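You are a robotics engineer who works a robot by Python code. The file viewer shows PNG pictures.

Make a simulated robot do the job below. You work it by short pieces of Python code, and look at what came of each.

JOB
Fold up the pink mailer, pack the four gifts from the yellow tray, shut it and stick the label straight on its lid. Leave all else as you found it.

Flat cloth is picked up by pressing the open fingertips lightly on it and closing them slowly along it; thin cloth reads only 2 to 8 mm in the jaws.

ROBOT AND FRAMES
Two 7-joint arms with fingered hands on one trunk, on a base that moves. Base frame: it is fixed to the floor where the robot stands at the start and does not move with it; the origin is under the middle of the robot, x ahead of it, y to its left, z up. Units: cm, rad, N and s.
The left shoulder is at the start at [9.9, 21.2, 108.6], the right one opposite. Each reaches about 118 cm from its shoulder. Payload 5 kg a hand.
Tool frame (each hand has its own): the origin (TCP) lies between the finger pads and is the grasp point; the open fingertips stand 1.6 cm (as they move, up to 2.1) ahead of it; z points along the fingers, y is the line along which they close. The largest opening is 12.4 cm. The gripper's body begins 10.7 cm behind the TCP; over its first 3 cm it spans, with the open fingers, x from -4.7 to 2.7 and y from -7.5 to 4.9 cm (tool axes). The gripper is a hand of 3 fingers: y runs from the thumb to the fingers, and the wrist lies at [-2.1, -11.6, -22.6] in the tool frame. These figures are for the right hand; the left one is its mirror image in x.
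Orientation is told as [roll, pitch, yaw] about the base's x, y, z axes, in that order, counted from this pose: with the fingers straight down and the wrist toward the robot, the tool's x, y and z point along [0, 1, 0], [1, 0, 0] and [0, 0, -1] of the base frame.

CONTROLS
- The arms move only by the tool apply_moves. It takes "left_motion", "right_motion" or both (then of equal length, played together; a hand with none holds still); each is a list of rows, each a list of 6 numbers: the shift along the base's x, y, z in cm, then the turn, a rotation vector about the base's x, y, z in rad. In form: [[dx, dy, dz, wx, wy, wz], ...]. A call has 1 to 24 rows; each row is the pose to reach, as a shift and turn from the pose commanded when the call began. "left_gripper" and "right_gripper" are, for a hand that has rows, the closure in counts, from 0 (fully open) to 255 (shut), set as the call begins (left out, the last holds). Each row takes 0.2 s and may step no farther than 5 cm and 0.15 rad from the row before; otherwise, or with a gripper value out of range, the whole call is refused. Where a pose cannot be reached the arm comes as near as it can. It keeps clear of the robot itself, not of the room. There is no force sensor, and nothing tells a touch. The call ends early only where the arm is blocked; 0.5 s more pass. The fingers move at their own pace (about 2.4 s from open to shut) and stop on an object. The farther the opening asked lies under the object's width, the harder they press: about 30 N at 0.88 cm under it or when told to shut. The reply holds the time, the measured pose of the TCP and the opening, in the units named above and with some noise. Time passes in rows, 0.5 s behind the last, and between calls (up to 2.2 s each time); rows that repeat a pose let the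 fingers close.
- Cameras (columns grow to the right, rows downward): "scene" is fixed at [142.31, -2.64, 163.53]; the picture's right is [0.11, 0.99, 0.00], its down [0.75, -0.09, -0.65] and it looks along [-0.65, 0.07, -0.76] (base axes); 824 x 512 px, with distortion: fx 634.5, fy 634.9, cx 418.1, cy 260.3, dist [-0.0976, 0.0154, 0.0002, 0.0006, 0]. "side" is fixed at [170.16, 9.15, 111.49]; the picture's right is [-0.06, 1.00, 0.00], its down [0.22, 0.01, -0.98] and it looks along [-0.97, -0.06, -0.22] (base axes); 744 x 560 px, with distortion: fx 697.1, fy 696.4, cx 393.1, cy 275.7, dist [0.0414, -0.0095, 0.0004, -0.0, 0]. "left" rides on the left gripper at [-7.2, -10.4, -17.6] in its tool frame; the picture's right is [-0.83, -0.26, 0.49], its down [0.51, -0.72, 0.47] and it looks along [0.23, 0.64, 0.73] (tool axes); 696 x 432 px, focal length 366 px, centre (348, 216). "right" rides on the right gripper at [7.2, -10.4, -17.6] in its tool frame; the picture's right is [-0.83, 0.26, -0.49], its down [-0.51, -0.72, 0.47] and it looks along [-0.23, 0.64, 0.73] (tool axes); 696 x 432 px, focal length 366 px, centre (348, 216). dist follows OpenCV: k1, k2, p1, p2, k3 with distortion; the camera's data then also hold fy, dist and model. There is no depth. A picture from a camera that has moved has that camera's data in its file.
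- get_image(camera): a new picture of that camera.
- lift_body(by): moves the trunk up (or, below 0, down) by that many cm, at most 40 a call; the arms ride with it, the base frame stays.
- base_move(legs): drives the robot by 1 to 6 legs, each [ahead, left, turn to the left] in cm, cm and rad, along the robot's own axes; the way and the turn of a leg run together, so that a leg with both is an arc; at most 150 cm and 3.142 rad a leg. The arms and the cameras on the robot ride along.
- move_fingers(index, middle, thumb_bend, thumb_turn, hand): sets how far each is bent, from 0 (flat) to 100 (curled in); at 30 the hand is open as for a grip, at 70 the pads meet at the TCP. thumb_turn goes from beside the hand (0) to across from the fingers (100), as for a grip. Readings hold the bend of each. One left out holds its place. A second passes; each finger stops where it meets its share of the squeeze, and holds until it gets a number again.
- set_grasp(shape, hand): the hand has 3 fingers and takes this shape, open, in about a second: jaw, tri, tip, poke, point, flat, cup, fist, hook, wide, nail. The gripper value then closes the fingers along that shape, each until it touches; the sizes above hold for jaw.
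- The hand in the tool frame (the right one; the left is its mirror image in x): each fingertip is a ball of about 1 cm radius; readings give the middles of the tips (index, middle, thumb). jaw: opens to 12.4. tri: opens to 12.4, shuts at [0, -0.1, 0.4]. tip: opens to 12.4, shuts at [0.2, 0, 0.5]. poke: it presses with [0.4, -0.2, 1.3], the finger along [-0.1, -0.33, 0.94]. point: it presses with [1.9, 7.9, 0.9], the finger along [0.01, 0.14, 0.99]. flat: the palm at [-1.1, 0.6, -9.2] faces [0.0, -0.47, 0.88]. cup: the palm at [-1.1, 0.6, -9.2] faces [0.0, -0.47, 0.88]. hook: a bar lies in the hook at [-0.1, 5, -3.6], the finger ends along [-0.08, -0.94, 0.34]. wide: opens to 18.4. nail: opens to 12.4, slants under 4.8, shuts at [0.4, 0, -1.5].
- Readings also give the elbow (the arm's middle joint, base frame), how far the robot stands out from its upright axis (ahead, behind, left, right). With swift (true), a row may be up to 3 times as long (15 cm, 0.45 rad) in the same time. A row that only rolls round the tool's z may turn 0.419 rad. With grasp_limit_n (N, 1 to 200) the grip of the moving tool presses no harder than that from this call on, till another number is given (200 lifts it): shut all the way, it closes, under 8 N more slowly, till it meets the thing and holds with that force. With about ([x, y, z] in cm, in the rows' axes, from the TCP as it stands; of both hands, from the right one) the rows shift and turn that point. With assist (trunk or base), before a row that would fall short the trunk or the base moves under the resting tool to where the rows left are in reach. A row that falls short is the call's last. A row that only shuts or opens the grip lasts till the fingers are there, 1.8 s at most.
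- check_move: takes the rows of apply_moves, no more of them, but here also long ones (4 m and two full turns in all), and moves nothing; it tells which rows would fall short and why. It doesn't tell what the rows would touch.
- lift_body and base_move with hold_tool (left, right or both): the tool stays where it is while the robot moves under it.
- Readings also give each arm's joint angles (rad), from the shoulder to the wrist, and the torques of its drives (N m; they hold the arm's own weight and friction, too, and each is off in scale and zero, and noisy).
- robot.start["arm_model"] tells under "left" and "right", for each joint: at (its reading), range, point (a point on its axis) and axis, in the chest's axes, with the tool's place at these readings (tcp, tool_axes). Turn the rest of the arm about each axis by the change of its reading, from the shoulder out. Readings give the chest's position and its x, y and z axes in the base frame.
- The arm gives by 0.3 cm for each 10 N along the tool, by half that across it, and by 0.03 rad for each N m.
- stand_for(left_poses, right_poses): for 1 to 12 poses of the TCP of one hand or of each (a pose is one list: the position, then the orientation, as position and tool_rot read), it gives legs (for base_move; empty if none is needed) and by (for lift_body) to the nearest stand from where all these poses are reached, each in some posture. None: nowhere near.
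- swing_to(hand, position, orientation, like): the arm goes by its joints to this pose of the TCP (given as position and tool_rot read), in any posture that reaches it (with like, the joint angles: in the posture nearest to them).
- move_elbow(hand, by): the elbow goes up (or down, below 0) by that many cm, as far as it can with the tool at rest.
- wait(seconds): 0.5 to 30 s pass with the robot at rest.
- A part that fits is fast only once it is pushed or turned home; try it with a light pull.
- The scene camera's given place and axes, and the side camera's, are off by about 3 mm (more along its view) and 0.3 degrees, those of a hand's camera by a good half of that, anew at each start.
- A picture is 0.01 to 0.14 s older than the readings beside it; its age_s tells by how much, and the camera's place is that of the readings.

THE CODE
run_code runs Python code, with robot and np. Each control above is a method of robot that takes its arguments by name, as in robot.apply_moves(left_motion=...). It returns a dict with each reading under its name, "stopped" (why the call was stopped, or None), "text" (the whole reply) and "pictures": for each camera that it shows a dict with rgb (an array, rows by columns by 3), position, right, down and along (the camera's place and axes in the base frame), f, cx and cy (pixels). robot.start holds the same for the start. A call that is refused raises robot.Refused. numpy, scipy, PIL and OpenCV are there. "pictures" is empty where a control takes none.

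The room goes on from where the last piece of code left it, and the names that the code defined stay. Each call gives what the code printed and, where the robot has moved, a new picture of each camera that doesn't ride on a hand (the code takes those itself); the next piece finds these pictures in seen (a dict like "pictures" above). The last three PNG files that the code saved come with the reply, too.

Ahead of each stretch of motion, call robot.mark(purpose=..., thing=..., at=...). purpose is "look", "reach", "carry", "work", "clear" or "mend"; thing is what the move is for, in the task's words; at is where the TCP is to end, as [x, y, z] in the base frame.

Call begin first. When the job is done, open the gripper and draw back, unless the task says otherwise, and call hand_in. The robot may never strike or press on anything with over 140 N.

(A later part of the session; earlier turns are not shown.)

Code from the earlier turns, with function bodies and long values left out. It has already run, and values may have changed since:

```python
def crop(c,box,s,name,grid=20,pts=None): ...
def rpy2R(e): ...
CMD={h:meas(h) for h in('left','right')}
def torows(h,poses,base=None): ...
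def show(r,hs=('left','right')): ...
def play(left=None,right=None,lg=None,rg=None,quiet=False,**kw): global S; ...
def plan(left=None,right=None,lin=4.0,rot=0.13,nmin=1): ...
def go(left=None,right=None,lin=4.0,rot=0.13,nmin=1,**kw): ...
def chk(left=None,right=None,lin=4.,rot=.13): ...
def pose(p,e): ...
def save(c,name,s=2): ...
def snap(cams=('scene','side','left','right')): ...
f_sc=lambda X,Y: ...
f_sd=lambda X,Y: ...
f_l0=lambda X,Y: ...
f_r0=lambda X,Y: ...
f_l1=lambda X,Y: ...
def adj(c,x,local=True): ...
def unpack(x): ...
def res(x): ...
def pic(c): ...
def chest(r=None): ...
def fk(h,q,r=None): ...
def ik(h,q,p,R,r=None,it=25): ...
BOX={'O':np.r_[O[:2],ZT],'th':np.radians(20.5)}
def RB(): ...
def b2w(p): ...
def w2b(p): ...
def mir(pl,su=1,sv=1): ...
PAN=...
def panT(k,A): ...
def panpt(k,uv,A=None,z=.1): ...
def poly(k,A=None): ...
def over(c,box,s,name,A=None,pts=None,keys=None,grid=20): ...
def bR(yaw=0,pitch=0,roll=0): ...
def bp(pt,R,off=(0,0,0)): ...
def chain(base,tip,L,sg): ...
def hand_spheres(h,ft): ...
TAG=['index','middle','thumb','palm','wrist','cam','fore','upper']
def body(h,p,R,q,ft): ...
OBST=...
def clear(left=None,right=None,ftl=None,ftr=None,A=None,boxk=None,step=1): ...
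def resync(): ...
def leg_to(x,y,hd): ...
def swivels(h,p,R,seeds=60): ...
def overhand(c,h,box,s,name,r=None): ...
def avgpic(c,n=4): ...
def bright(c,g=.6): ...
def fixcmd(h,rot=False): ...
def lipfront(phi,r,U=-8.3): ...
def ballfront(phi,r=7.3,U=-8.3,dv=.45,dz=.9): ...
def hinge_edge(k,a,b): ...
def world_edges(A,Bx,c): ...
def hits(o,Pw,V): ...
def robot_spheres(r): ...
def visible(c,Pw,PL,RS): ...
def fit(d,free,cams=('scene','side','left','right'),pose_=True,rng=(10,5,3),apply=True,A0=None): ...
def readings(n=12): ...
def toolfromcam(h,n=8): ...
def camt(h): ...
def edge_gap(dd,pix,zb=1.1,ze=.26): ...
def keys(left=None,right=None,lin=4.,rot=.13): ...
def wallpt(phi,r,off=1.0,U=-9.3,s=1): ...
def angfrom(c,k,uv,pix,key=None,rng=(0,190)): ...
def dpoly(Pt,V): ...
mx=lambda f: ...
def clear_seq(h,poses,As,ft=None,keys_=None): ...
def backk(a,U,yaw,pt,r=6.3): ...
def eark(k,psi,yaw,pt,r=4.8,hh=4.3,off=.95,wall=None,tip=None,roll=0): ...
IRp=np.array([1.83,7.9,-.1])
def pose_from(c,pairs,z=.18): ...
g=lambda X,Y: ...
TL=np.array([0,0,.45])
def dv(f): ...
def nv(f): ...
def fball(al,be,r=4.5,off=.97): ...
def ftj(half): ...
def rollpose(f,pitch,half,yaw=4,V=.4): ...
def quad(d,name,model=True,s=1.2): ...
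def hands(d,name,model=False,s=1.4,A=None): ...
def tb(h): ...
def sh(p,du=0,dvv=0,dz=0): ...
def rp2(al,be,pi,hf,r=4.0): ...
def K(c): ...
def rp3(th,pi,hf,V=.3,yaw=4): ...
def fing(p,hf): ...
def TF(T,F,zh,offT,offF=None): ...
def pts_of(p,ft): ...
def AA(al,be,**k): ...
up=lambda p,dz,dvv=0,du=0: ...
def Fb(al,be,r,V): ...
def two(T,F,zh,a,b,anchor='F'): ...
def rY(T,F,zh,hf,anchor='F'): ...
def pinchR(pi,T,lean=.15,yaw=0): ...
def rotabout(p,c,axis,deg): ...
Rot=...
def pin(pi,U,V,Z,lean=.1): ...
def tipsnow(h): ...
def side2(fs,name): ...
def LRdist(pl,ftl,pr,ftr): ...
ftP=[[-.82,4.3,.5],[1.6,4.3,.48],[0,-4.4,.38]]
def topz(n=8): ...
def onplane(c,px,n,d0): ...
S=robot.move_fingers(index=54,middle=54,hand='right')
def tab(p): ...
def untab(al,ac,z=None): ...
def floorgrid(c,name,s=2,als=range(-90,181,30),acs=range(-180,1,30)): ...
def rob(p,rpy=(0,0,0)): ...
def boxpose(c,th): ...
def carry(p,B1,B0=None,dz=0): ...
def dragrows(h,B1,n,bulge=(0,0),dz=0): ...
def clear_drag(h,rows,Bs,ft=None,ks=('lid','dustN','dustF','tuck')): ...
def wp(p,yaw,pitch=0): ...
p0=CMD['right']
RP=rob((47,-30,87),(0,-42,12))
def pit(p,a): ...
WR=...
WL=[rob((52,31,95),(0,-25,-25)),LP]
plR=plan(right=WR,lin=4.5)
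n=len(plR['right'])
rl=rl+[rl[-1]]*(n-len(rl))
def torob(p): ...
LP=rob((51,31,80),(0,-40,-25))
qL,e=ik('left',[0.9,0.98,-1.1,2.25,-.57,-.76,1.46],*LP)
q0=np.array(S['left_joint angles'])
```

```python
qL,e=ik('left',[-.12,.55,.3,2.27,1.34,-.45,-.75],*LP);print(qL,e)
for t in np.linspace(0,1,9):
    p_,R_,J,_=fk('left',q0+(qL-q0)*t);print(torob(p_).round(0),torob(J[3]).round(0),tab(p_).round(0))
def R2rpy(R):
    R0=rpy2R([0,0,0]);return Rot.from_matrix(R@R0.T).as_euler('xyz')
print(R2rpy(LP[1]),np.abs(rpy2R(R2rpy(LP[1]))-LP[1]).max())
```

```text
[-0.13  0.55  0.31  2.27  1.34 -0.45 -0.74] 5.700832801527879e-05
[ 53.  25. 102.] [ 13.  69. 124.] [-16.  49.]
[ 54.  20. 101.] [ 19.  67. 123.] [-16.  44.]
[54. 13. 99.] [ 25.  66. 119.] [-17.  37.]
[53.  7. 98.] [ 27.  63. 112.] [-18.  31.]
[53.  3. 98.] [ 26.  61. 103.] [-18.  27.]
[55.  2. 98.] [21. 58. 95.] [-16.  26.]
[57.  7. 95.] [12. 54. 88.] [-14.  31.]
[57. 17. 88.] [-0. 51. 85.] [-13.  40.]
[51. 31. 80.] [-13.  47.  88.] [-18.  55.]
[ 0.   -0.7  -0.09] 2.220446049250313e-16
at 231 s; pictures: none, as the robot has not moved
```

```python
p0=CMD['right']
RP=rob((56,-38,91),(0,-18,18))
WR=[up(p0,.4,0,.9),up(pit(p0,-3),4,.4,1.0),up(pit(p0,-10),8.3,1,.3),wp((55.5,6,92),-42,-31),wp((48,-3,91),-22,-33),wp((48,-24,91),12,-27),RP]
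WL=[rob((54,43,98),(0,-12,-25))]
plR=plan(right=WR,lin=4.5);n=len(plR['right']);rl=plan(left=WL,lin=4.5)['left'];print(n,len(rl));rl=rl+[rl[-1]]*(n-len(rl))
clear(right=plR['right'],left=rl,ftr=ftj(2.9),boxk=['lid','dustN','tuck','brN','back','front','ebF','dustF'])
print(robot.check_move(right_motion=torows('right',plR['right'][:24]),left_motion=torows('left',rl[:24]))['text'])
```

```text
18 5
left q [ 2.47  1.84 -2.02  2.28  1.43 -0.74  0.03] elbow [-39.73  29.43 117.2 ]
right q [-0.17  1.2   0.48  2.35  0.89 -0.7   0.4 ] elbow [  6.92 -96.71 107.93]
{'r:board': (6.3, 'cam', 1), 'r:table': (3.9, 'thumb', 0), 'r:lid': (3.5, 'middle', 0), 'r:dustN': (1.6, 'middle', 5), 'r:tuck': (6.4, 'palm', 0), 'r:brN': (1.8, 'thumb', 1), 'r:back': (3.5, 'middle', 0), 'r:front': (7.8, 'index', 0), 'L-R': (6.5, 'index', 'wrist', 4)}
every row is in reach
left fingertips at the last pose, as now bent (base frame): [[24.3, 23.2, 98.6], [24.5, 25.6, 98.6], [16.0, 24.8, 96.9]]
right fingertips at the last pose, as now bent (base frame): [[50.2, -49.2, 91.1], [52.1, -50.9, 91.2], [49.0, -51.3, 90.5]]
at 231 s; pictures: scene, side
```

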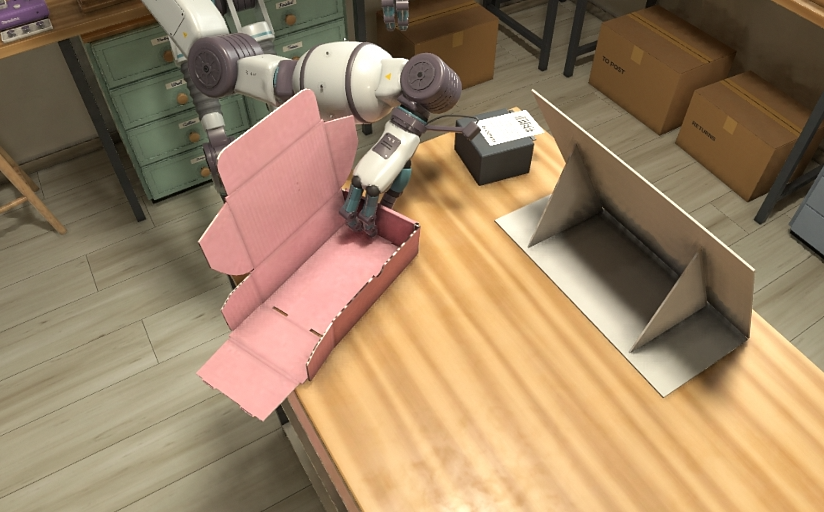

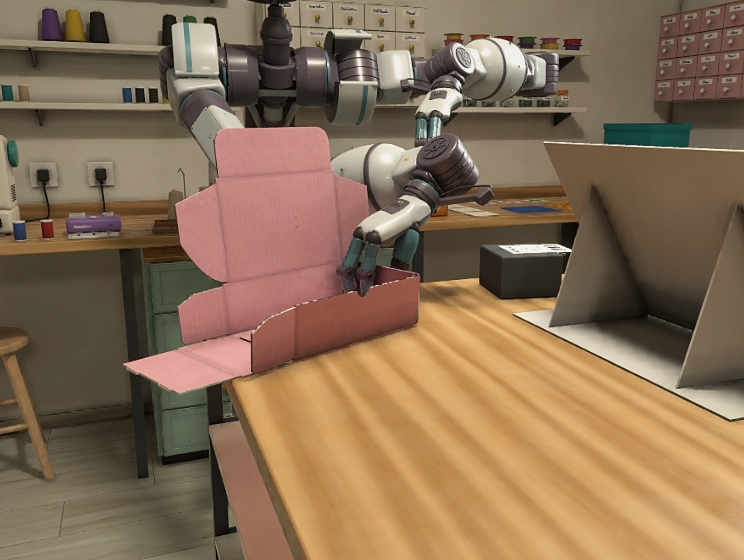

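```python
p0=CMD['right'];pre=[up(p0,0,0,.35),up(p0,.2,0,.8)]
CMD['right']=pre[-1]
WR=[up(pit(p0,-3),4,.4,1.0),up(pit(p0,-10),8.3,1.2,.3),wp((55,7,91.5),-42,-31),wp((46.5,-2,90.5),-22,-33),wp((47,-24,91),12,-27),RP]
rr=pre+plan(right=WR,lin=4.3)['right'];CMD['right']=p0
rl=plan(left=WL,lin=4.0)['left'];rl=rl+[rl[-1]]*(len(rr)-len(rl))
clear(right=rr,left=rl,ftr=ftj(2.9),boxk=['lid','dustN','tuck','brN','back'])
tx=robot.check_move(right_motion=torows('right',rr[:24]),left_motion=torows('left',rl[:24]))['text'];print(len(rr),tx[:300])
if tx.startswith('every row'):
    robot.mark(purpose='clear',thing='pink mailer',at=list(map(float,RP[0])))
    play(left=rl,right=rr,rg=185,grasp_limit_n=200)
    d=snap();fit(d,['front','back','lid','inF']);print(tab(BOX['O']),np.degrees(BOX['th']),S['stands out'])
    crop(avgpic('scene',6),(320,170,430,280),9,'c.png');hands(d,'h.png',True)
```

```text
left q [ 2.47  1.84 -2.02  2.28  1.43 -0.74  0.03] elbow [-39.73  29.43 117.2 ]
right ik miss row 7
right q [-0.2   1.21  0.49  2.35  0.88 -0.69  0.42] elbow [  7.12 -96.89 108.64]
{'r:board': (6.1, 'cam', 3), 'r:table': (0.2, 'thumb', 0), 'r:disp': (6.9, 'thumb', 6), 'r:lid': (2.9, 'middle', 0), 'r:dustN': (2.2, 'fore', 1), 'r:tuck': (6.3, 'palm', 2), 'r:brN': (1.8, 'thumb', 3), 'r:back': (2.7, 'middle', 0), 'L-R': (5.1, 'index', 'wrist', 7)}
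22 right hand would fall short: row 7 (row 7: joint 2, 6 at its end (1 is at the shoulder); short by 2.2 cm and 0.035 rad; another posture of the arm reaches the last pose; with assist the robot looks for a place from which the rows are in reach)
left fingertips at the last pose, as now bent (base fram
at 231 s; pictures: scene, side
```

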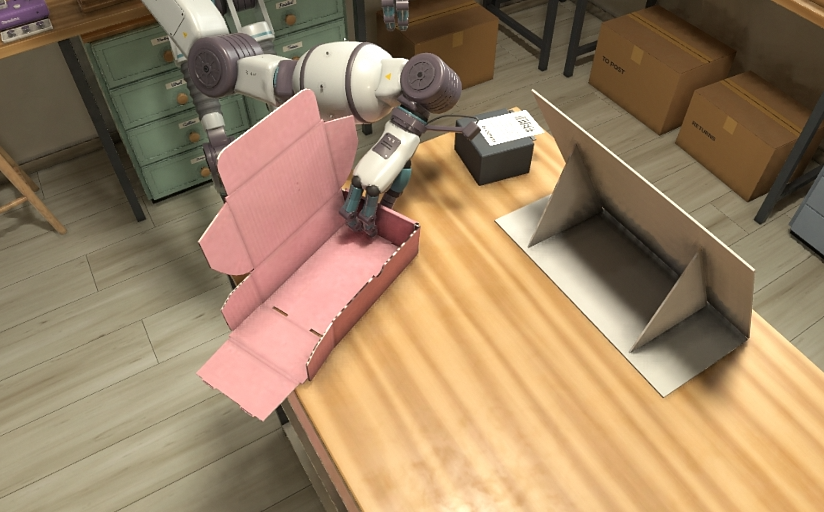

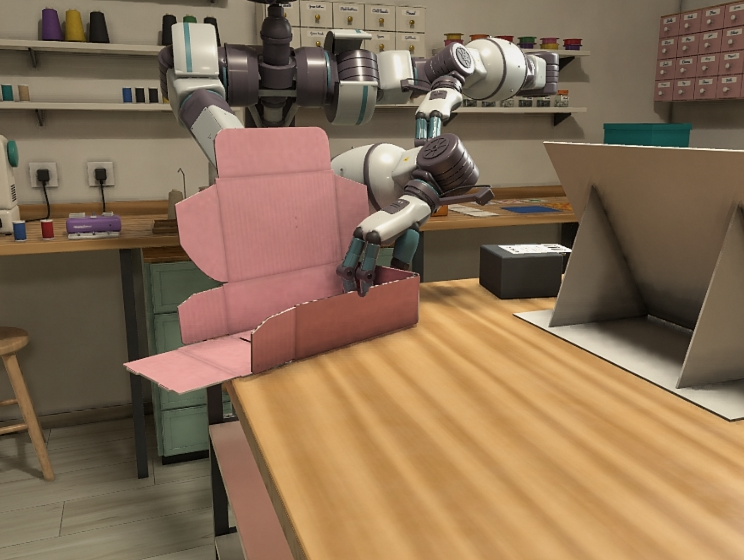

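```python
CMD['right']=pre[-1]
WR=[up(pit(p0,-3),4,.4,1.0),up(pit(p0,-10),8.3,1.2,.3),wp((55.3,6.5,91.3),-36,-33),wp((46.5,-2,90.5),-18,-34),wp((47,-24,91),12,-27),RP]
rr=pre+plan(right=WR,lin=4.3)['right'];CMD['right']=p0
rl=plan(left=WL,lin=4.0)['left'];rl=rl+[rl[-1]]*(len(rr)-len(rl))
clear(right=rr,left=rl,ftr=ftj(2.9),boxk=['lid','dustN','tuck','brN','back'])
tx=robot.check_move(right_motion=torows('right',rr[:24]),left_motion=torows('left',rl[:24]))['text'];print(len(rr),tx[:300])
if tx.startswith('every row'):
    robot.mark(purpose='clear',thing='pink mailer',at=list(map(float,RP[0])))
    play(left=rl,right=rr,rg=185,grasp_limit_n=200)
    d=snap();fit(d,['front','back','lid','inF']);print(tab(BOX['O']),np.degrees(BOX['th']),S['stands out'])
    crop(avgpic('scene',6),(320,170,430,280),9,'c.png');hands(d,'h.png',True)
```

```text
left q [ 2.47  1.84 -2.02  2.28  1.43 -0.74  0.03] elbow [-39.73  29.43 117.2 ]
right q [-0.28  1.26  0.54  2.35  0.85 -0.64  0.48] elbow [  7.81 -97.42 111.07]
{'r:board': (6.2, 'cam', 3), 'r:table': (0.2, 'thumb', 0), 'r:disp': (7.2, 'thumb', 6), 'r:lid': (2.9, 'middle', 0), 'r:dustN': (2.2, 'fore', 1), 'r:tuck': (6.3, 'palm', 2), 'r:brN': (1.8, 'thumb', 3), 'r:back': (2.7, 'middle', 0), 'L-R': (5.8, 'index', 'wrist', 7)}
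22 every row is in reach
left fingertips at the last pose, as now bent (base frame): [[24.3, 23.2, 98.6], [24.5, 25.6, 98.6], [16.0, 24.8, 96.9]]
right fingertips at the last pose, as now bent (base frame): [[50.2, -49.2, 91.1], [52.1, -50.9, 91.2], [49.0, -51.3, 90.5]]
left [19.89 24.4  98.12] [-0.   -0.21 -0.09] err [-0.42 -0.07  0.12] 0.002 w 6.42 [49.0, 49.0, 50.0, 100.0] elb [-40.27, 29.04, 116.3]
right [ 49.21 -51.02  90.98] [ 0.   -0.32  0.66] err [-0.3   0.09 -0.02] 0.003 w 3.69 [59.0, 59.0, 58.0, 100.0] elb [6.72, -96.49, 107.49]
fit n 1421 med 0.65 shift [-1.28  2.12] dth 7.18 {'front': (np.float64(85.6), np.float64(0.3)), 'back': (np.float64(85.5), np.float64(0.4)), 'lid': (np.float64(-1.6), np.float64(0.6)), 'inF': (np.float64(1.4), np.float64(0.2))}
[23.92 17.7 ] -33.881237805327096 [62.1, 26.4, 76.3, 75.4]
at 237 s; pictures: scene, side, c.png, h.png
```

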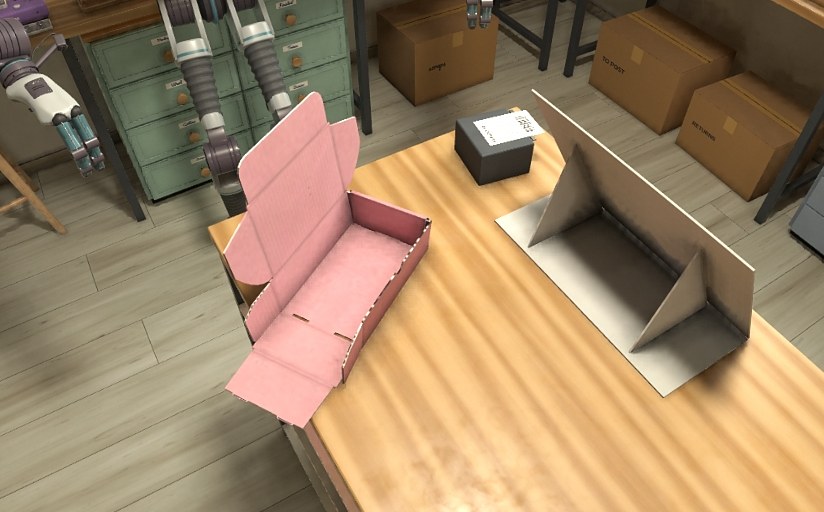

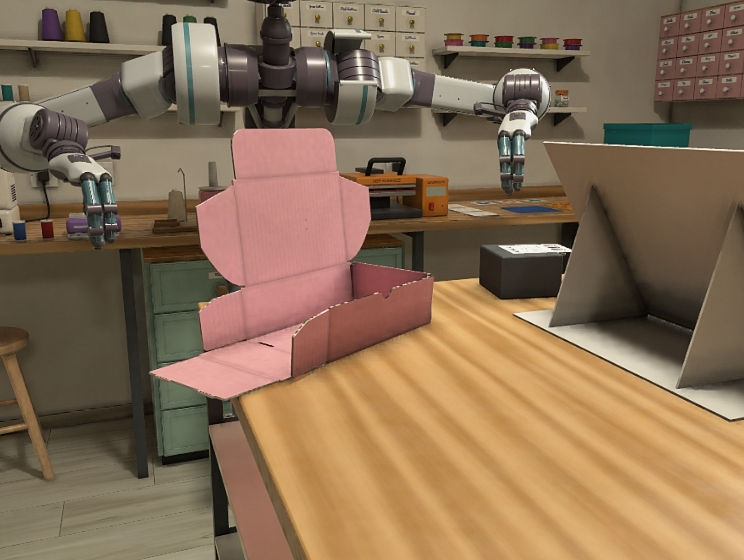

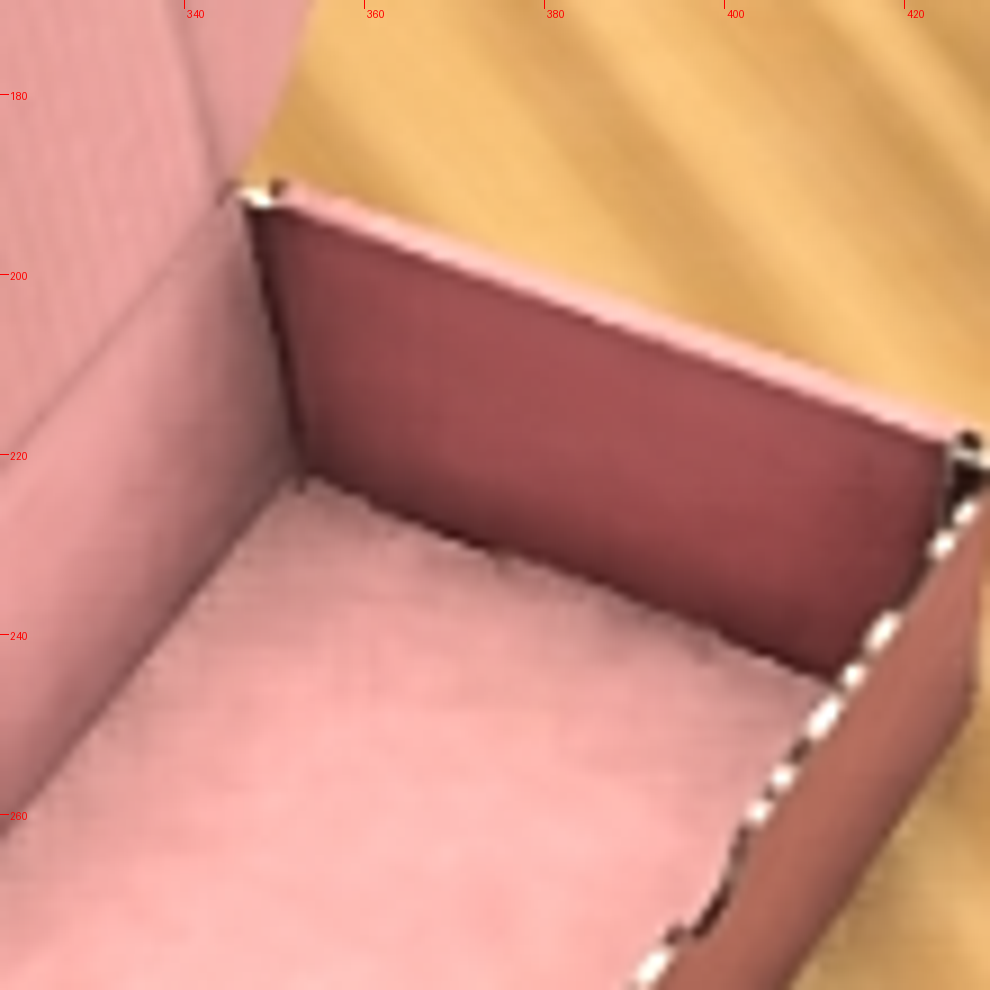

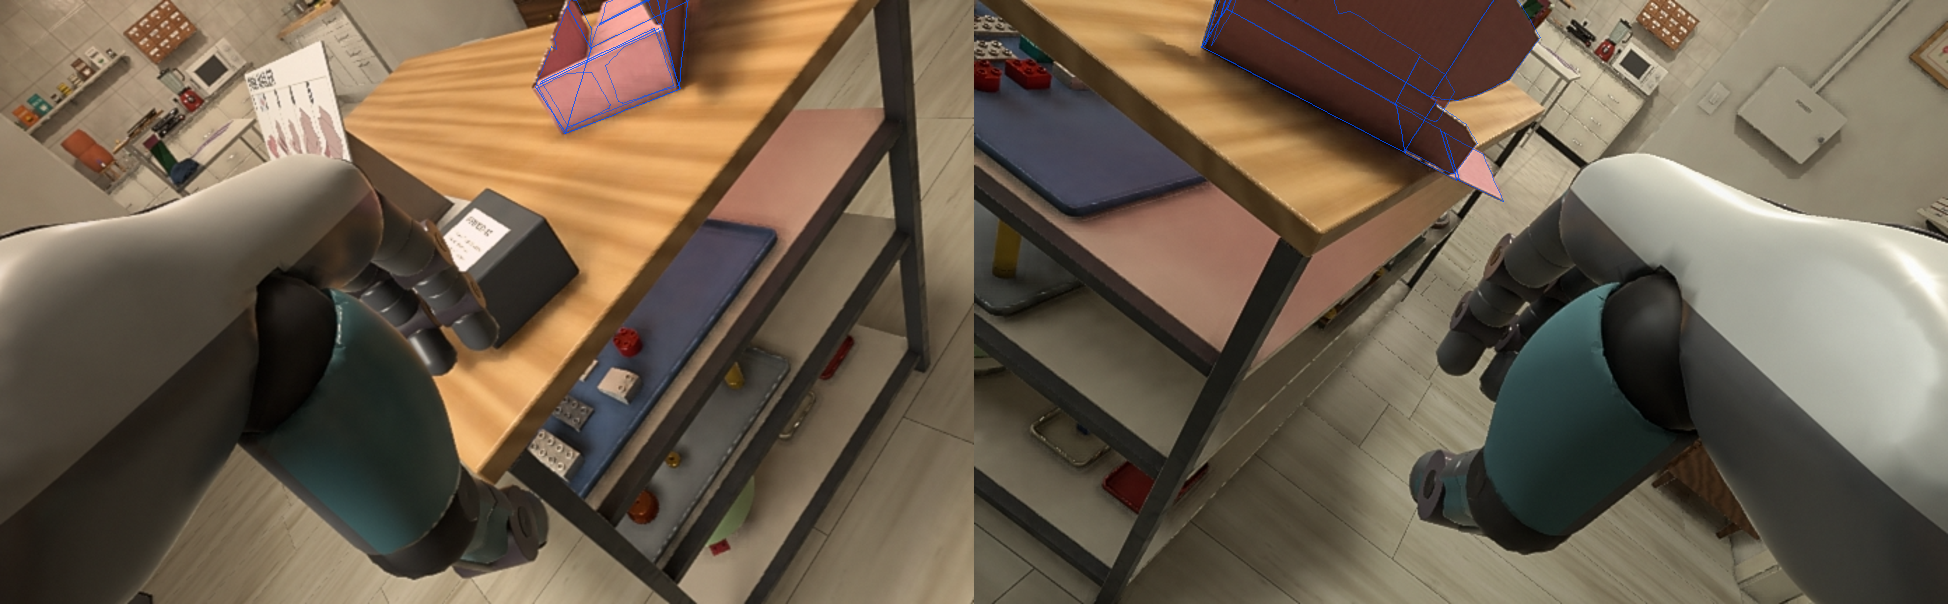

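```python
LP=rob((51,31,80),(0,-40,-25));qL,e=ik('left',qL,*LP)
q0=np.array(S['left_joint angles'])
for t in np.linspace(0,1,9):
    p_,R_,J,_=fk('left',q0+(qL-q0)*t);print(torob(p_).round(0),torob(J[3]).round(0),tab(p_).round(0))
A0=np.radians(24.7)
def legs_for(pts):
    x,y,h=S['robot x, y, heading'];out=[];st=[(x,y,h)]
    for X,Y,H in pts:
        t=(H-h+np.pi)%(2*np.pi)-np.pi;dd=Rot.from_euler('z',-h).as_matrix()[:2,:2]@np.array([X-x,Y-y])
        if abs(t)>1e-4: dd=np.linalg.solve(np.array([[np.sin(t),-(1-np.cos(t))],[1-np.cos(t),np.sin(t)]])/t,dd)
        out.append([float(dd[0]),float(dd[1]),float(t)])
        for s in np.linspace(0,1,13)[1:]:
            a=t*s;V=np.array([[np.sin(a),-(1-np.cos(a))],[1-np.cos(a),np.sin(a)]])/t if abs(t)>1e-4 else np.eye(2)*s
            pp=np.array([x,y])+Rot.from_euler('z',h).as_matrix()[:2,:2]@V@dd;st.append((*pp,h+a))
        x,y,h=X,Y,H
    return out,st
def simdrive(st,qs=None,ks=None):
    x0,y0,h0=S['robot x, y, heading'];Bs=[]
    for h in('left','right'):
        q=np.array((qs or {}).get(h,S[h+'_joint angles']));p_,R_,_,_=fk(h,q);Bs.append(body(h,p_,R_,q,hand_spheres(h,S[h+'_fingertips'])))
    ob=dict(OBST);ob.update({k:[b2w(poly(k))] for k in (ks or PAN)})
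    ob['bench']=[np.array([untab(a,c,90) for a,c in((17,-102),(-80,-102),(-80,-160),(17,-160))])]
    ob['stool']=[np.array([untab(a,c,80) for a,c in((-110,-33),(-150,-33),(-150,-75),(-110,-75))])]
    best={}
    for i,(x,y,hd) in enumerate(st):
        Rz=Rot.from_euler('z',hd-h0).as_matrix()
        for nm,b in zip('LR',Bs):
            P_=(b[:,:3]-[x0,y0,0])@Rz.T+[x,y,0]
            for k,Vs in ob.items():
                dd=np.min([dpoly(P_,V) for V in Vs],0)-b[:,3];j=dd.argmin()
                if dd[j]<best.get(nm+k,(15,))[0]: best[nm+k]=(round(float(dd[j]),1),TAG[int(b[j,4])],i)
    print(best);T_=np.array([tab(s[:2]) for s in st]);print('centre to table',min(np.hypot(np.minimum(T_[:,0],0),np.minimum(T_[:,1],0))).round(0),'min across',T_[:,1].min().round(0),'min along',T_[:,0].min().round(0))
goal=b2w((76,-20,0));gh=BOX['th']+np.pi-np.radians(13);print(tab(goal),np.degrees(gh-A0))
pts=[(*untab(-60,-30),A0+np.radians(25)),(*untab(-16,-65),A0+np.radians(70)),(goal[0],goal[1],gh)]
legs,st=legs_for(pts);print(np.round(legs,2));simdrive(st,{'left':qL})
```

```text
[53. 43. 98.] [ -1.  68. 116.] [-14.  67.]
[56. 39. 99.] [  5.  69. 121.] [-12.  63.]
[59. 31. 98.] [ 13.  69. 122.] [-10.  55.]
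[60. 22. 96.] [ 19.  67. 117.] [-10.  45.]
[59. 14. 94.] [ 22.  65. 109.] [-11.  37.]
[59.  9. 94.] [20. 61. 99.] [-12.  33.]
[59. 11. 92.] [12. 57. 91.] [-12.  34.]
[57. 18. 87.] [ 0. 52. 87.] [-13.  42.]
[51. 31. 80.] [-13.  47.  88.] [-18.  55.]
[ 46.47 -57.58] 108.4187621946729
[[  0.96 -60.35   0.52]
 [  4.02 -57.55   0.79]
 [  8.43 -63.55   0.67]]
{'Ltable': (12.0, 'middle', 0), 'Rbench': (10.9, 'fore', 18), 'Rtable': (6.7, 'thumb', 36), 'RinF': (13.9, 'index', 30), 'Lbench': (9.9, 'fore', 36)}
centre to table 58.0 min across -67.0 min along -72.0
at 237 s; pictures: none, as the robot has not moved
```

```python
def fl(v): return [float(x) for x in v]
robot.mark(purpose='reach',thing='far end of the pink mailer',at=fl(b2w((22,-12,3))))
S=robot.swing_to(hand='left',position=fl(LP[0]),orientation=fl(R2rpy(LP[1])),like=fl(qL));print(S['stopped'],S['left_joint angles'],S['stands out'])
if not S['stopped']:
    S=robot.base_move(legs=legs);print(S['stopped'],S['robot x, y, heading'],tab(S['robot x, y, heading'][:2]),w2b([*S['robot x, y, heading'][:2],0]))
fixcmd('left',True);fixcmd('right',True)
d=snap();fit(d,['front','back','lid','inF','efF','ebF'])
quad(d,'q.png',True,1.1)
```

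```text
None [-0.143, 0.581, 0.297, 2.272, 1.335, -0.422, -0.71] [62.1, 26.5, 57.4, 75.4]
None [128.7, -65.15, 2.309] [ 47.26 -59.99] [ 78.46 -20.58 -82.1 ]
fit n 1253 med 0.48 shift [0.   0.06] dth 0.18 {'front': (np.float64(85.8), np.float64(0.2)), 'back': (np.float64(84.9), np.float64(0.5)), 'lid': (np.float64(-1.0), np.float64(0.7)), 'inF': (np.float64(1.5), np.float64(0.2)), 'efF': (np.float64(-5.5), np.float64(0.5)), 'ebF': (np.float64(0.4), np.float64(0.5))}
at 263 s; pictures: scene, side, q.png
```

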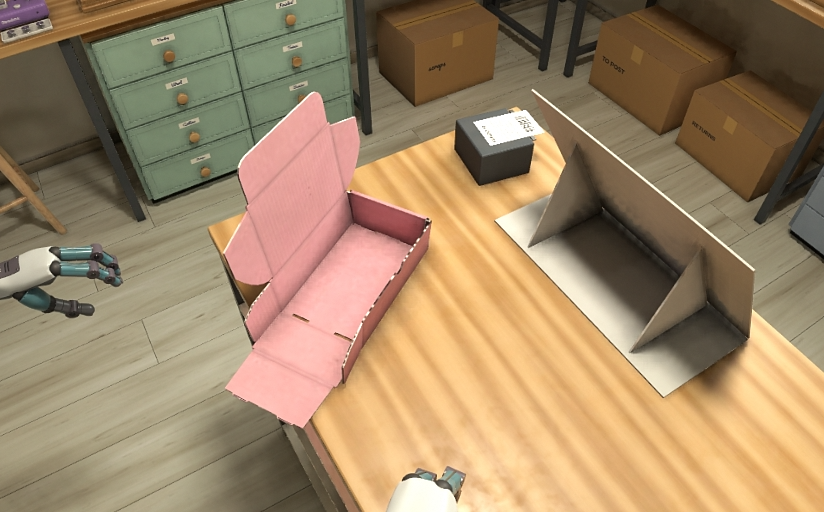

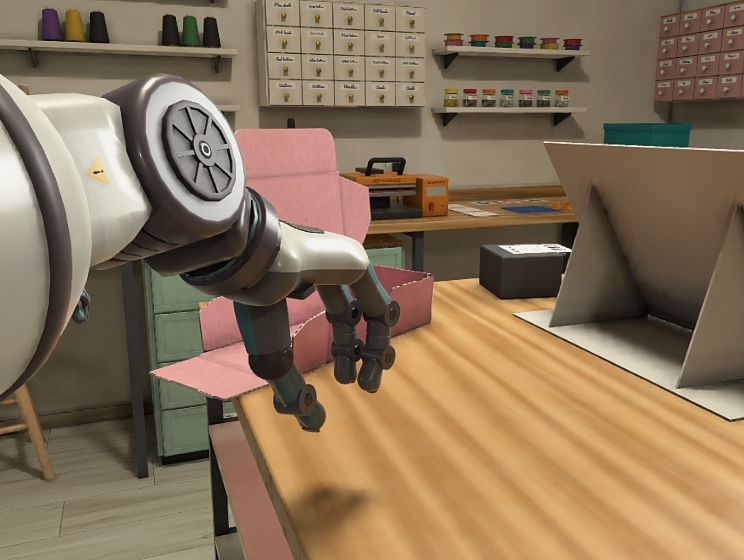

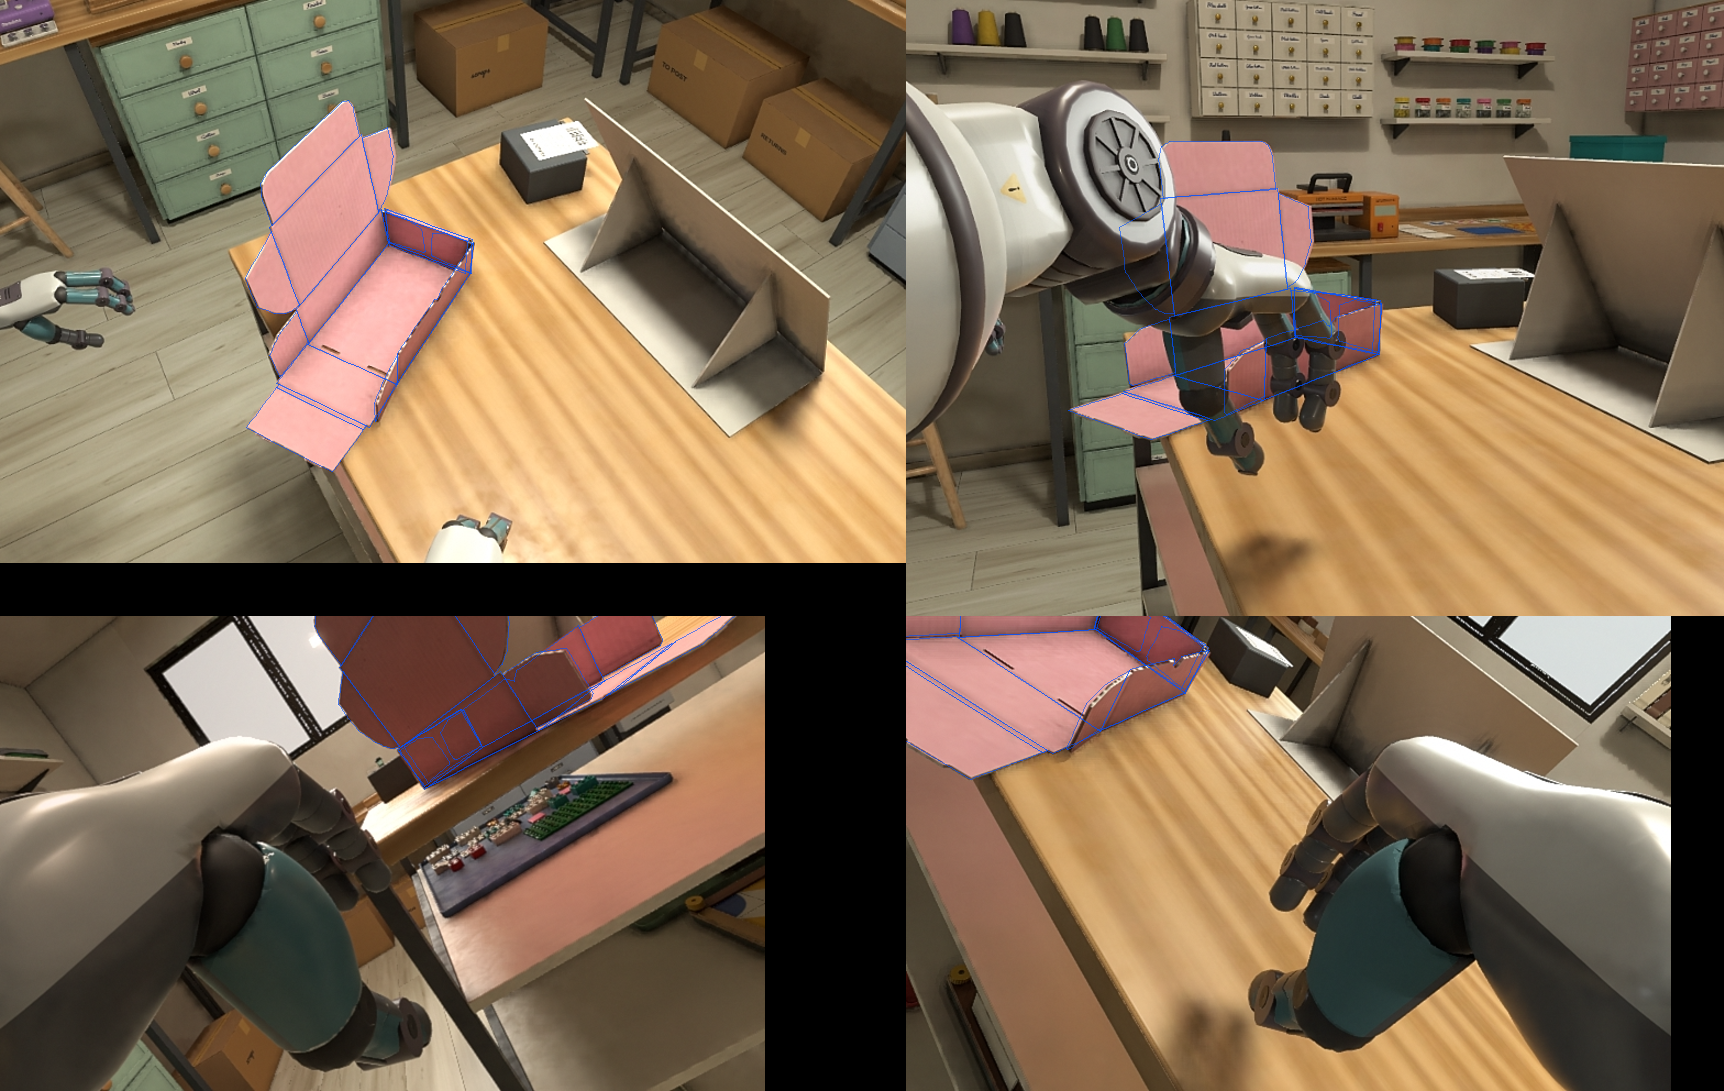

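```python
Mx=np.diag([-1.,1,1])
def mir(p):
    Rb=RB();return (BOX['O']+Rb@Mx@Rb.T@(p[0]-BOX['O']),Rb@Mx@Rb.T@p[1]@Mx)
def mft(ft): return [[-t[0],t[1],t[2]] for t in ft]
ftH=ftj(4.8)
HOLD=lambda z: mir(bp((3.0,.8,z),bR(-68,-.5,5),TL))
print(pts_of(HOLD(1.25),ftH))
WH=[wp(b2w((6,16,13)),np.degrees(BOX['th'])+180+45,-10),HOLD(10.5),HOLD(3),HOLD(1.4),HOLD(.5)]
clear(**plan(right=WH),ftr=ftH,boxk=['front','back','lid','inN','dustF','efF']);chk(right=WH)
ftPt=[[-1.85,7.9,-.1],[1.43,-.87,-6.92],[-2.36,3.68,-3.31]]
EB=[(-16,40,-36,85),(3,36,-36,86),(22,32,-36,88),(42,28,-36,89),(62,22,-35,89),(80,17,-34,88),(98,12,-32,86),(114,8,-30,85),(128,4,-28,85),(140,1,-27,85),(151,-2,-27,85),(159,-4,-27,85)]
KB1=[mir(eark('ebN',a,y,p,wall=w,hh=3.8)) for a,y,p,w in EB]
clear_seq('left',KB1,[dict(ebF=max(0,min(a,156)),back=w) for a,y,p,w in EB],ftPt)
```

```text
[[-4.   -3.92  1.17]
 [-6.26 -3.    1.4 ]
 [-1.18  5.29  1.28]]
right ik miss row 13
right ik miss row 14
right ik miss row 15
right q [-1.15  2.57  1.35  1.33 -1.13  0.75  2.25] elbow [127.96   0.91 118.25]
{'r:table': (-0.6, 'index', 14), 'r:front': (0.8, 'thumb', 14), 'r:back': (1.5, 'middle', 14), 'r:lid': (1.9, 'middle', 13), 'r:inN': (3.1, 'middle', 14), 'L-R': (29.3, 'upper', 'upper', 0)}
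15 rows: every row is in reach
right fingertips at the last pose, as now bent (base frame): [[71.4, -4.1, 82.5], [70.0, -2.0, 82.7], [75.4, -0.3, 82.7]]
{'ebF': 0, 'back': 85} [ 0.2  0.1 -0.1  2.3  0.5 -0.8 -0.3]  {'ebF': '1.2 index14'}
{'ebF': 3, 'back': 86} [ 0.2  0.  -0.1  2.3  0.3 -0.8 -0.3]  {'ebF': '-0.1 index14'}
{'ebF': 22, 'back': 88} [ 0.2 -0.1 -0.2  2.3  0.2 -0.8 -0.3]  {'ebF': '-0.1 index14'}
{'ebF': 42, 'back': 89} [ 0.2 -0.2 -0.2  2.3  0.1 -0.8 -0.3]  {'ebF': '-0.0 index14'}
{'ebF': 62, 'back': 89} [ 0.2 -0.4 -0.2  2.3 -0.1 -0.8 -0.3]  {'ebF': '-0.0 index14'}
{'ebF': 80, 'back': 88} [ 0.2 -0.4 -0.3  2.3 -0.3 -0.7 -0.2]  {'ebF': '-0.0 index14'}
{'ebF': 98, 'back': 86} [ 0.2 -0.4 -0.3  2.2 -0.5 -0.8  0. ]  {'ebF': '-0.0 index14'}
{'ebF': 114, 'back': 85} [ 0.3 -0.4 -0.3  2.2 -0.6 -0.9  0.1]  {'ebF': '-0.0 index14', 'dustF': '1.1 middle15'}
{'ebF': 128, 'back': 85} [ 0.3 -0.4 -0.3  2.2 -0.7 -1.   0.2]  {'ebF': '-0.0 index14', 'dustF': '0.4 middle15'}
{'ebF': 140, 'back': 85} [ 0.3 -0.4 -0.3  2.2 -0.8 -1.   0.3]  {'ebF': '-0.0 index14', 'dustF': '-0.2 middle15'}
{'ebF': 151, 'back': 85} [ 0.4 -0.4 -0.3  2.1 -0.9 -1.   0.4]  {'back': '1.2 middle19', 'ebF': '-0.0 index14', 'dustF': '-0.5 middle15'}
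{'ebF': 156, 'back': 85} [ 0.4 -0.4 -0.3  2.1 -0.9 -1.   0.4]  {'back': '0.9 middle19', 'ebF': '-0.3 index14', 'dustF': '-0.8 middle16'}
at 263 s; pictures: scene, side
```

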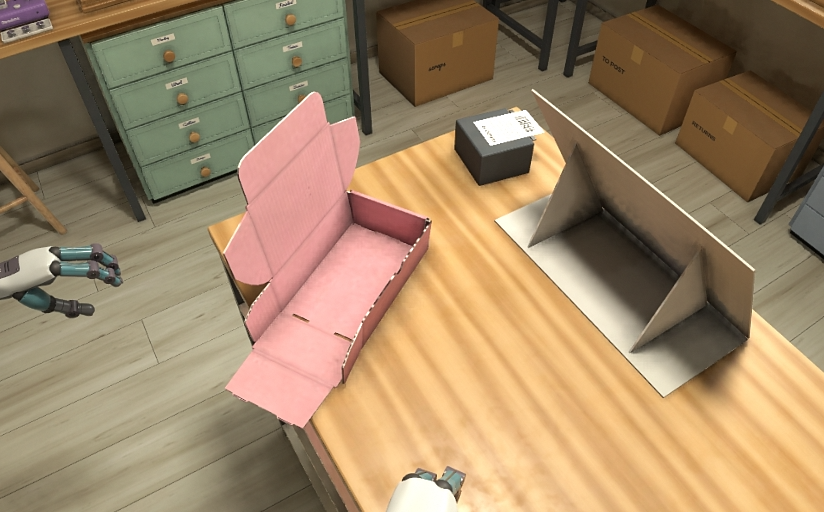

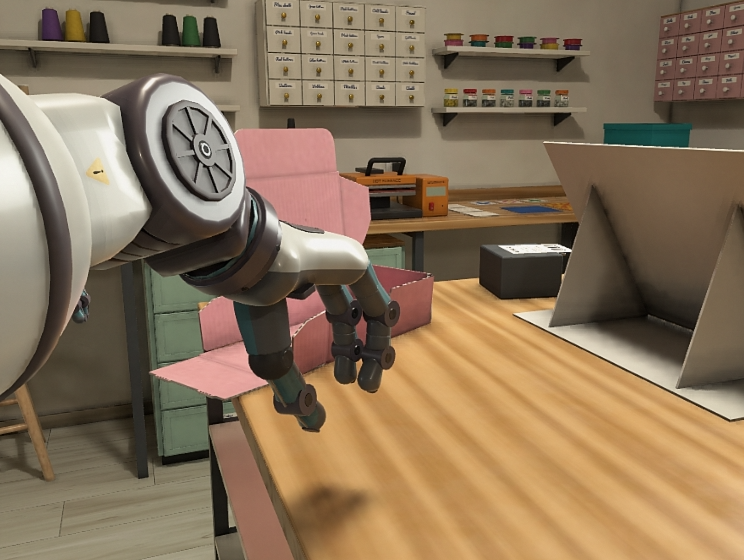

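```python
print(S['right_joint angles'],S['left_joint angles'])
for o in swivels('right',*HOLD(1),seeds=40)[:14]: print(round(o[0],2),o[1].round(2),torob(b2w(o[2])).round(0))
print(robot.check_move(right_motion=torows('right',plan(right=WH)['right'])).keys())
EB=[(-16,40,-36,85),(3,36,-36,86),(22,32,-36,88),(42,27,-36,89),(62,20,-35,89),(80,13,-34,88),(98,6,-33,86),(114,0,-32,85),(128,-5,-31,85),(140,-10,-30,85),(151,-14,-30,85),(159,-16,-30,85)]
KB1=[mir(eark('ebN',a,y,p,wall=w,hh=3.7)) for a,y,p,w in EB]
clear_seq('left',KB1[5:],[dict(ebF=max(0,min(a,156)),back=w) for a,y,p,w in EB[5:]],ftPt);chk(left=KB1)
```

```text
[-0.166, 1.182, 0.482, 2.358, 0.892, -0.716, 0.386] [-0.143, 0.579, 0.297, 2.274, 1.332, -0.424, -0.707]
0.92 [ 1.75  0.52 -1.4   1.32  1.7  -0.96 -0.82] [ 49. -41. 110.]
0.91 [ 1.69  0.51 -1.29  1.32  1.62 -1.02 -0.81] [ 48. -41. 107.]
0.83 [ 1.95  0.52 -1.73  1.32  1.96 -0.79 -0.88] [ 50. -42. 117.]
0.8 [ 1.52  0.43 -0.97  1.32  1.4  -1.21 -0.82] [ 47. -38. 101.]
0.74 [ 1.47  0.4  -0.88  1.32  1.33 -1.27 -0.84] [ 46. -37.  99.]
0.7 [ 1.44  0.37 -0.81  1.32  1.28 -1.31 -0.85] [ 46. -36.  97.]
0.6 [ 1.37  0.31 -0.66  1.32  1.17 -1.4  -0.88] [ 45. -33.  95.]
0.57 [ 2.1   0.48 -2.    1.32 -0.91  0.66  2.15] [ 51. -40. 122.]
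0.57 [ 1.35  0.28 -0.61  1.32  1.12 -1.44 -0.9 ] [ 45. -32.  94.]
0.54 [ 1.33  0.25 -0.56  1.32  1.09 -1.47 -0.91] [ 44. -31.  93.]
0.5 [ 1.31  0.22 -0.5   1.32 -2.11  1.51  2.21] [ 44. -29.  92.]
0.49 [ 1.3   0.21 -0.48  1.32 -2.12  1.52  2.2 ] [ 44. -29.  92.]
0.46 [ 1.29  0.17 -0.43  1.32 -2.17  1.55  2.18] [ 44. -28.  91.]
0.35 [ 2.22  0.42 -2.21  1.32 -0.62  0.57  1.99] [ 52. -38. 127.]
dict_keys(['stopped', 'text', 'every row is in reach', 'right fingertips at the last pose, as now bent (base frame)', 'pictures'])
{'ebF': 80, 'back': 88} [ 0.2 -0.3 -0.3  2.2 -0.5 -0.8  0.1]  {'ebF': '-0.0 index14'}
{'ebF': 98, 'back': 86} [ 0.2 -0.4 -0.4  2.2 -0.8 -0.8  0.3]  {'ebF': '-0.0 index14'}
{'ebF': 114, 'back': 85} [ 0.3 -0.4 -0.4  2.1 -0.9 -0.9  0.4]  {'ebF': '-0.0 index14'}
{'ebF': 128, 'back': 85} [ 0.3 -0.4 -0.4  2.1 -1.  -1.   0.5]  {'ebF': '-0.0 index14'}
{'ebF': 140, 'back': 85} [ 0.4 -0.4 -0.4  2.  -1.1 -1.   0.6]  {'ebF': '-0.0 index14'}
{'ebF': 151, 'back': 85} [ 0.4 -0.4 -0.4  2.  -1.2 -1.1  0.7]  {'ebF': '-0.0 index14', 'dustF': '1.5 middle16'}
{'ebF': 156, 'back': 85} [ 0.4 -0.4 -0.4  2.  -1.2 -1.1  0.7]  {'ebF': '-0.3 index14', 'dustF': '1.1 middle16'}
14 rows: every row is in reach
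left fingertips at the last pose, as now bent (base frame): [[80.6, -14.3, 83.8], [79.9, -16.6, 83.8], [87.5, -17.4, 79.6]]
at 263 s; pictures: scene, side
```

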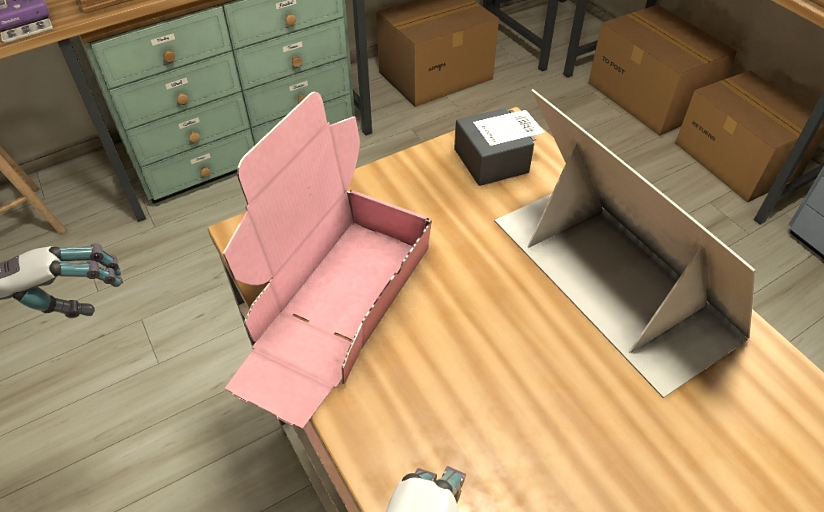

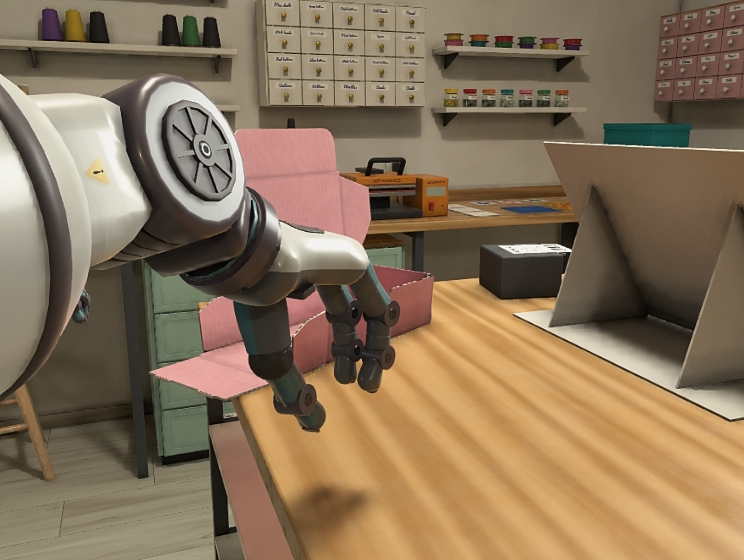

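```python
HP=HOLD(12.5);qR,e=ik('right',[1.75,.55,-1.4,1.4,1.7,-.96,-.82],*HP);print(qR,e)
def simswing(h,q1,ft=None,n=15,ks=None):
    q0=np.array(S[h+'_joint angles']);hs=hand_spheres(h,ft or S[h+'_fingertips']);ob=dict(OBST);ob.update({k:[b2w(poly(k))] for k in (ks or PAN)});best={};path=[]
    for i,t in enumerate(np.linspace(0,1,n)):
        q=q0+(q1-q0)*t;p_,R_,J,_=fk(h,q);b=body(h,p_,R_,q,hs);path.append(w2b(p_).round(0).tolist())
        for k,Vs in ob.items():
            dd=np.min([dpoly(b[:,:3],V) for V in Vs],0)-b[:,3];j=dd.argmin()
            if dd[j]<best.get(k,(8,))[0]: best[k]=(round(float(dd[j]),1),TAG[int(b[j,4])],i)
    print(path[::2]);print(best)
simswing('right',qR)
```

```text
[ 1.88  0.54 -1.37  1.38  1.74 -1.07 -0.73] 0.00016667839792779303
[[34.0, 29.0, 9.0], [30.0, 29.0, 4.0], [25.0, 26.0, 1.0], [19.0, 20.0, -0.0], [12.0, 13.0, 1.0], [6.0, 6.0, 3.0], [2.0, 2.0, 7.0], [-3.0, 1.0, 13.0]]
{'table': (-1.0, 'middle', 6), 'base': (1.0, 'index', 9), 'front': (-0.6, 'middle', 9), 'efF': (1.4, 'thumb', 10), 'outF': (2.4, 'thumb', 9), 'brF': (7.4, 'thumb', 8), 'inF': (7.7, 'thumb', 8), 'back': (5.4, 'index', 13), 'lid': (3.8, 'middle', 14), 'brN': (6.4, 'middle', 14), 'inN': (6.4, 'middle', 14), 'tuck': (4.7, 'index', 14), 'efN': (7.9, 'middle', 13), 'ebN': (7.3, 'middle', 13), 'outN': (6.9, 'middle', 14), 'dustN': (5.4, 'middle', 14)}
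at 263 s; pictures: none, as the robot has not moved
```

```python
PLf=mir(bp((-10.85,4.9,8.75),bR(-26,9),ftP[2]))
WH=[wp(b2w((10,15,12.5)),np.degrees(BOX['th'])+180+42,-12),HOLD(11),HOLD(6)]
chk(right=WH+[HOLD(.5),HOLD(10),up(PLf,2),PLf])
WLf=[mir(bp((-22,-19,5),bR(38,-38),IRp)),mir(eark('ebN',-22,40,-36,wall=85,hh=3.7))]
pl=plan(left=WLf,right=WH,lin=4.2);print(len(pl['left']))
clear(**pl,ftl=ftPt,ftr=ftH,boxk=list(PAN))
print(robot.check_move(right_motion=torows('right',pl['right']),left_motion=torows('left',pl['left']))['text'][:200])
```

```text
24 rows: every row is in reach
right fingertips at the last pose, as now bent (base frame): [[79.8, -6.1, 89.6], [80.3, -3.6, 89.6], [85.3, -5.9, 90.6]]
13
left q [ 0.23  0.09 -0.05  2.32  0.52 -0.84 -0.41] elbow [110.57 -83.46  75.33]
right ik miss row 12
right ik miss row 13
right q [-1.15  2.57  1.46  1.36 -1.21  0.85  2.32] elbow [127.88   0.93 118.63]
{'l:table': (2.8, 'index', 12), 'l:base': (5.0, 'index', 12), 'l:back': (3.9, 'index', 12), 'l:lid': (5.7, 'index', 12), 'l:ebF': (1.7, 'index', 12), 'l:outF': (3.5, 'index', 12), 'l:brF': (5.0, 'index', 12), 'l:inF': (5.4, 'index', 12), 'l:dustF': (4.7, 'index', 12), 'r:table': (4.9, 'index', 12), 'r:base': (4.8, 'index', 12), 'r:front': (1.4, 'thumb', 12), 'r:back': (2.3, 'index', 12), 'r:lid': (2.0, 'middle', 12), 'r:tuck': (5.0, 'index', 11), 'r:efF': (6.4, 'thumb', 8), 'r:efN': (5.4, 'middle', 12), 'r:ebN': (3.7, 'middle', 12), 'r:outN': (3.8, 'middle', 12), 'r:brN': (3.2, 'middle', 12), 'r:inN': (3.2, 'middle', 12), 'r:dustN': (3.9, 'middle', 12), 'L-R': (18.6, 'index', 'index', 12)}
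every row is in reach
left fingertips at the last pose, as now bent (base frame): [[81.9, -24.2, 83.1], [79.6, -24.9, 83.0], [83.1, -31.1, 78.1]]
right fingertips at the last pose, as now bent (base f
at 263 s; pictures: scene, side
```

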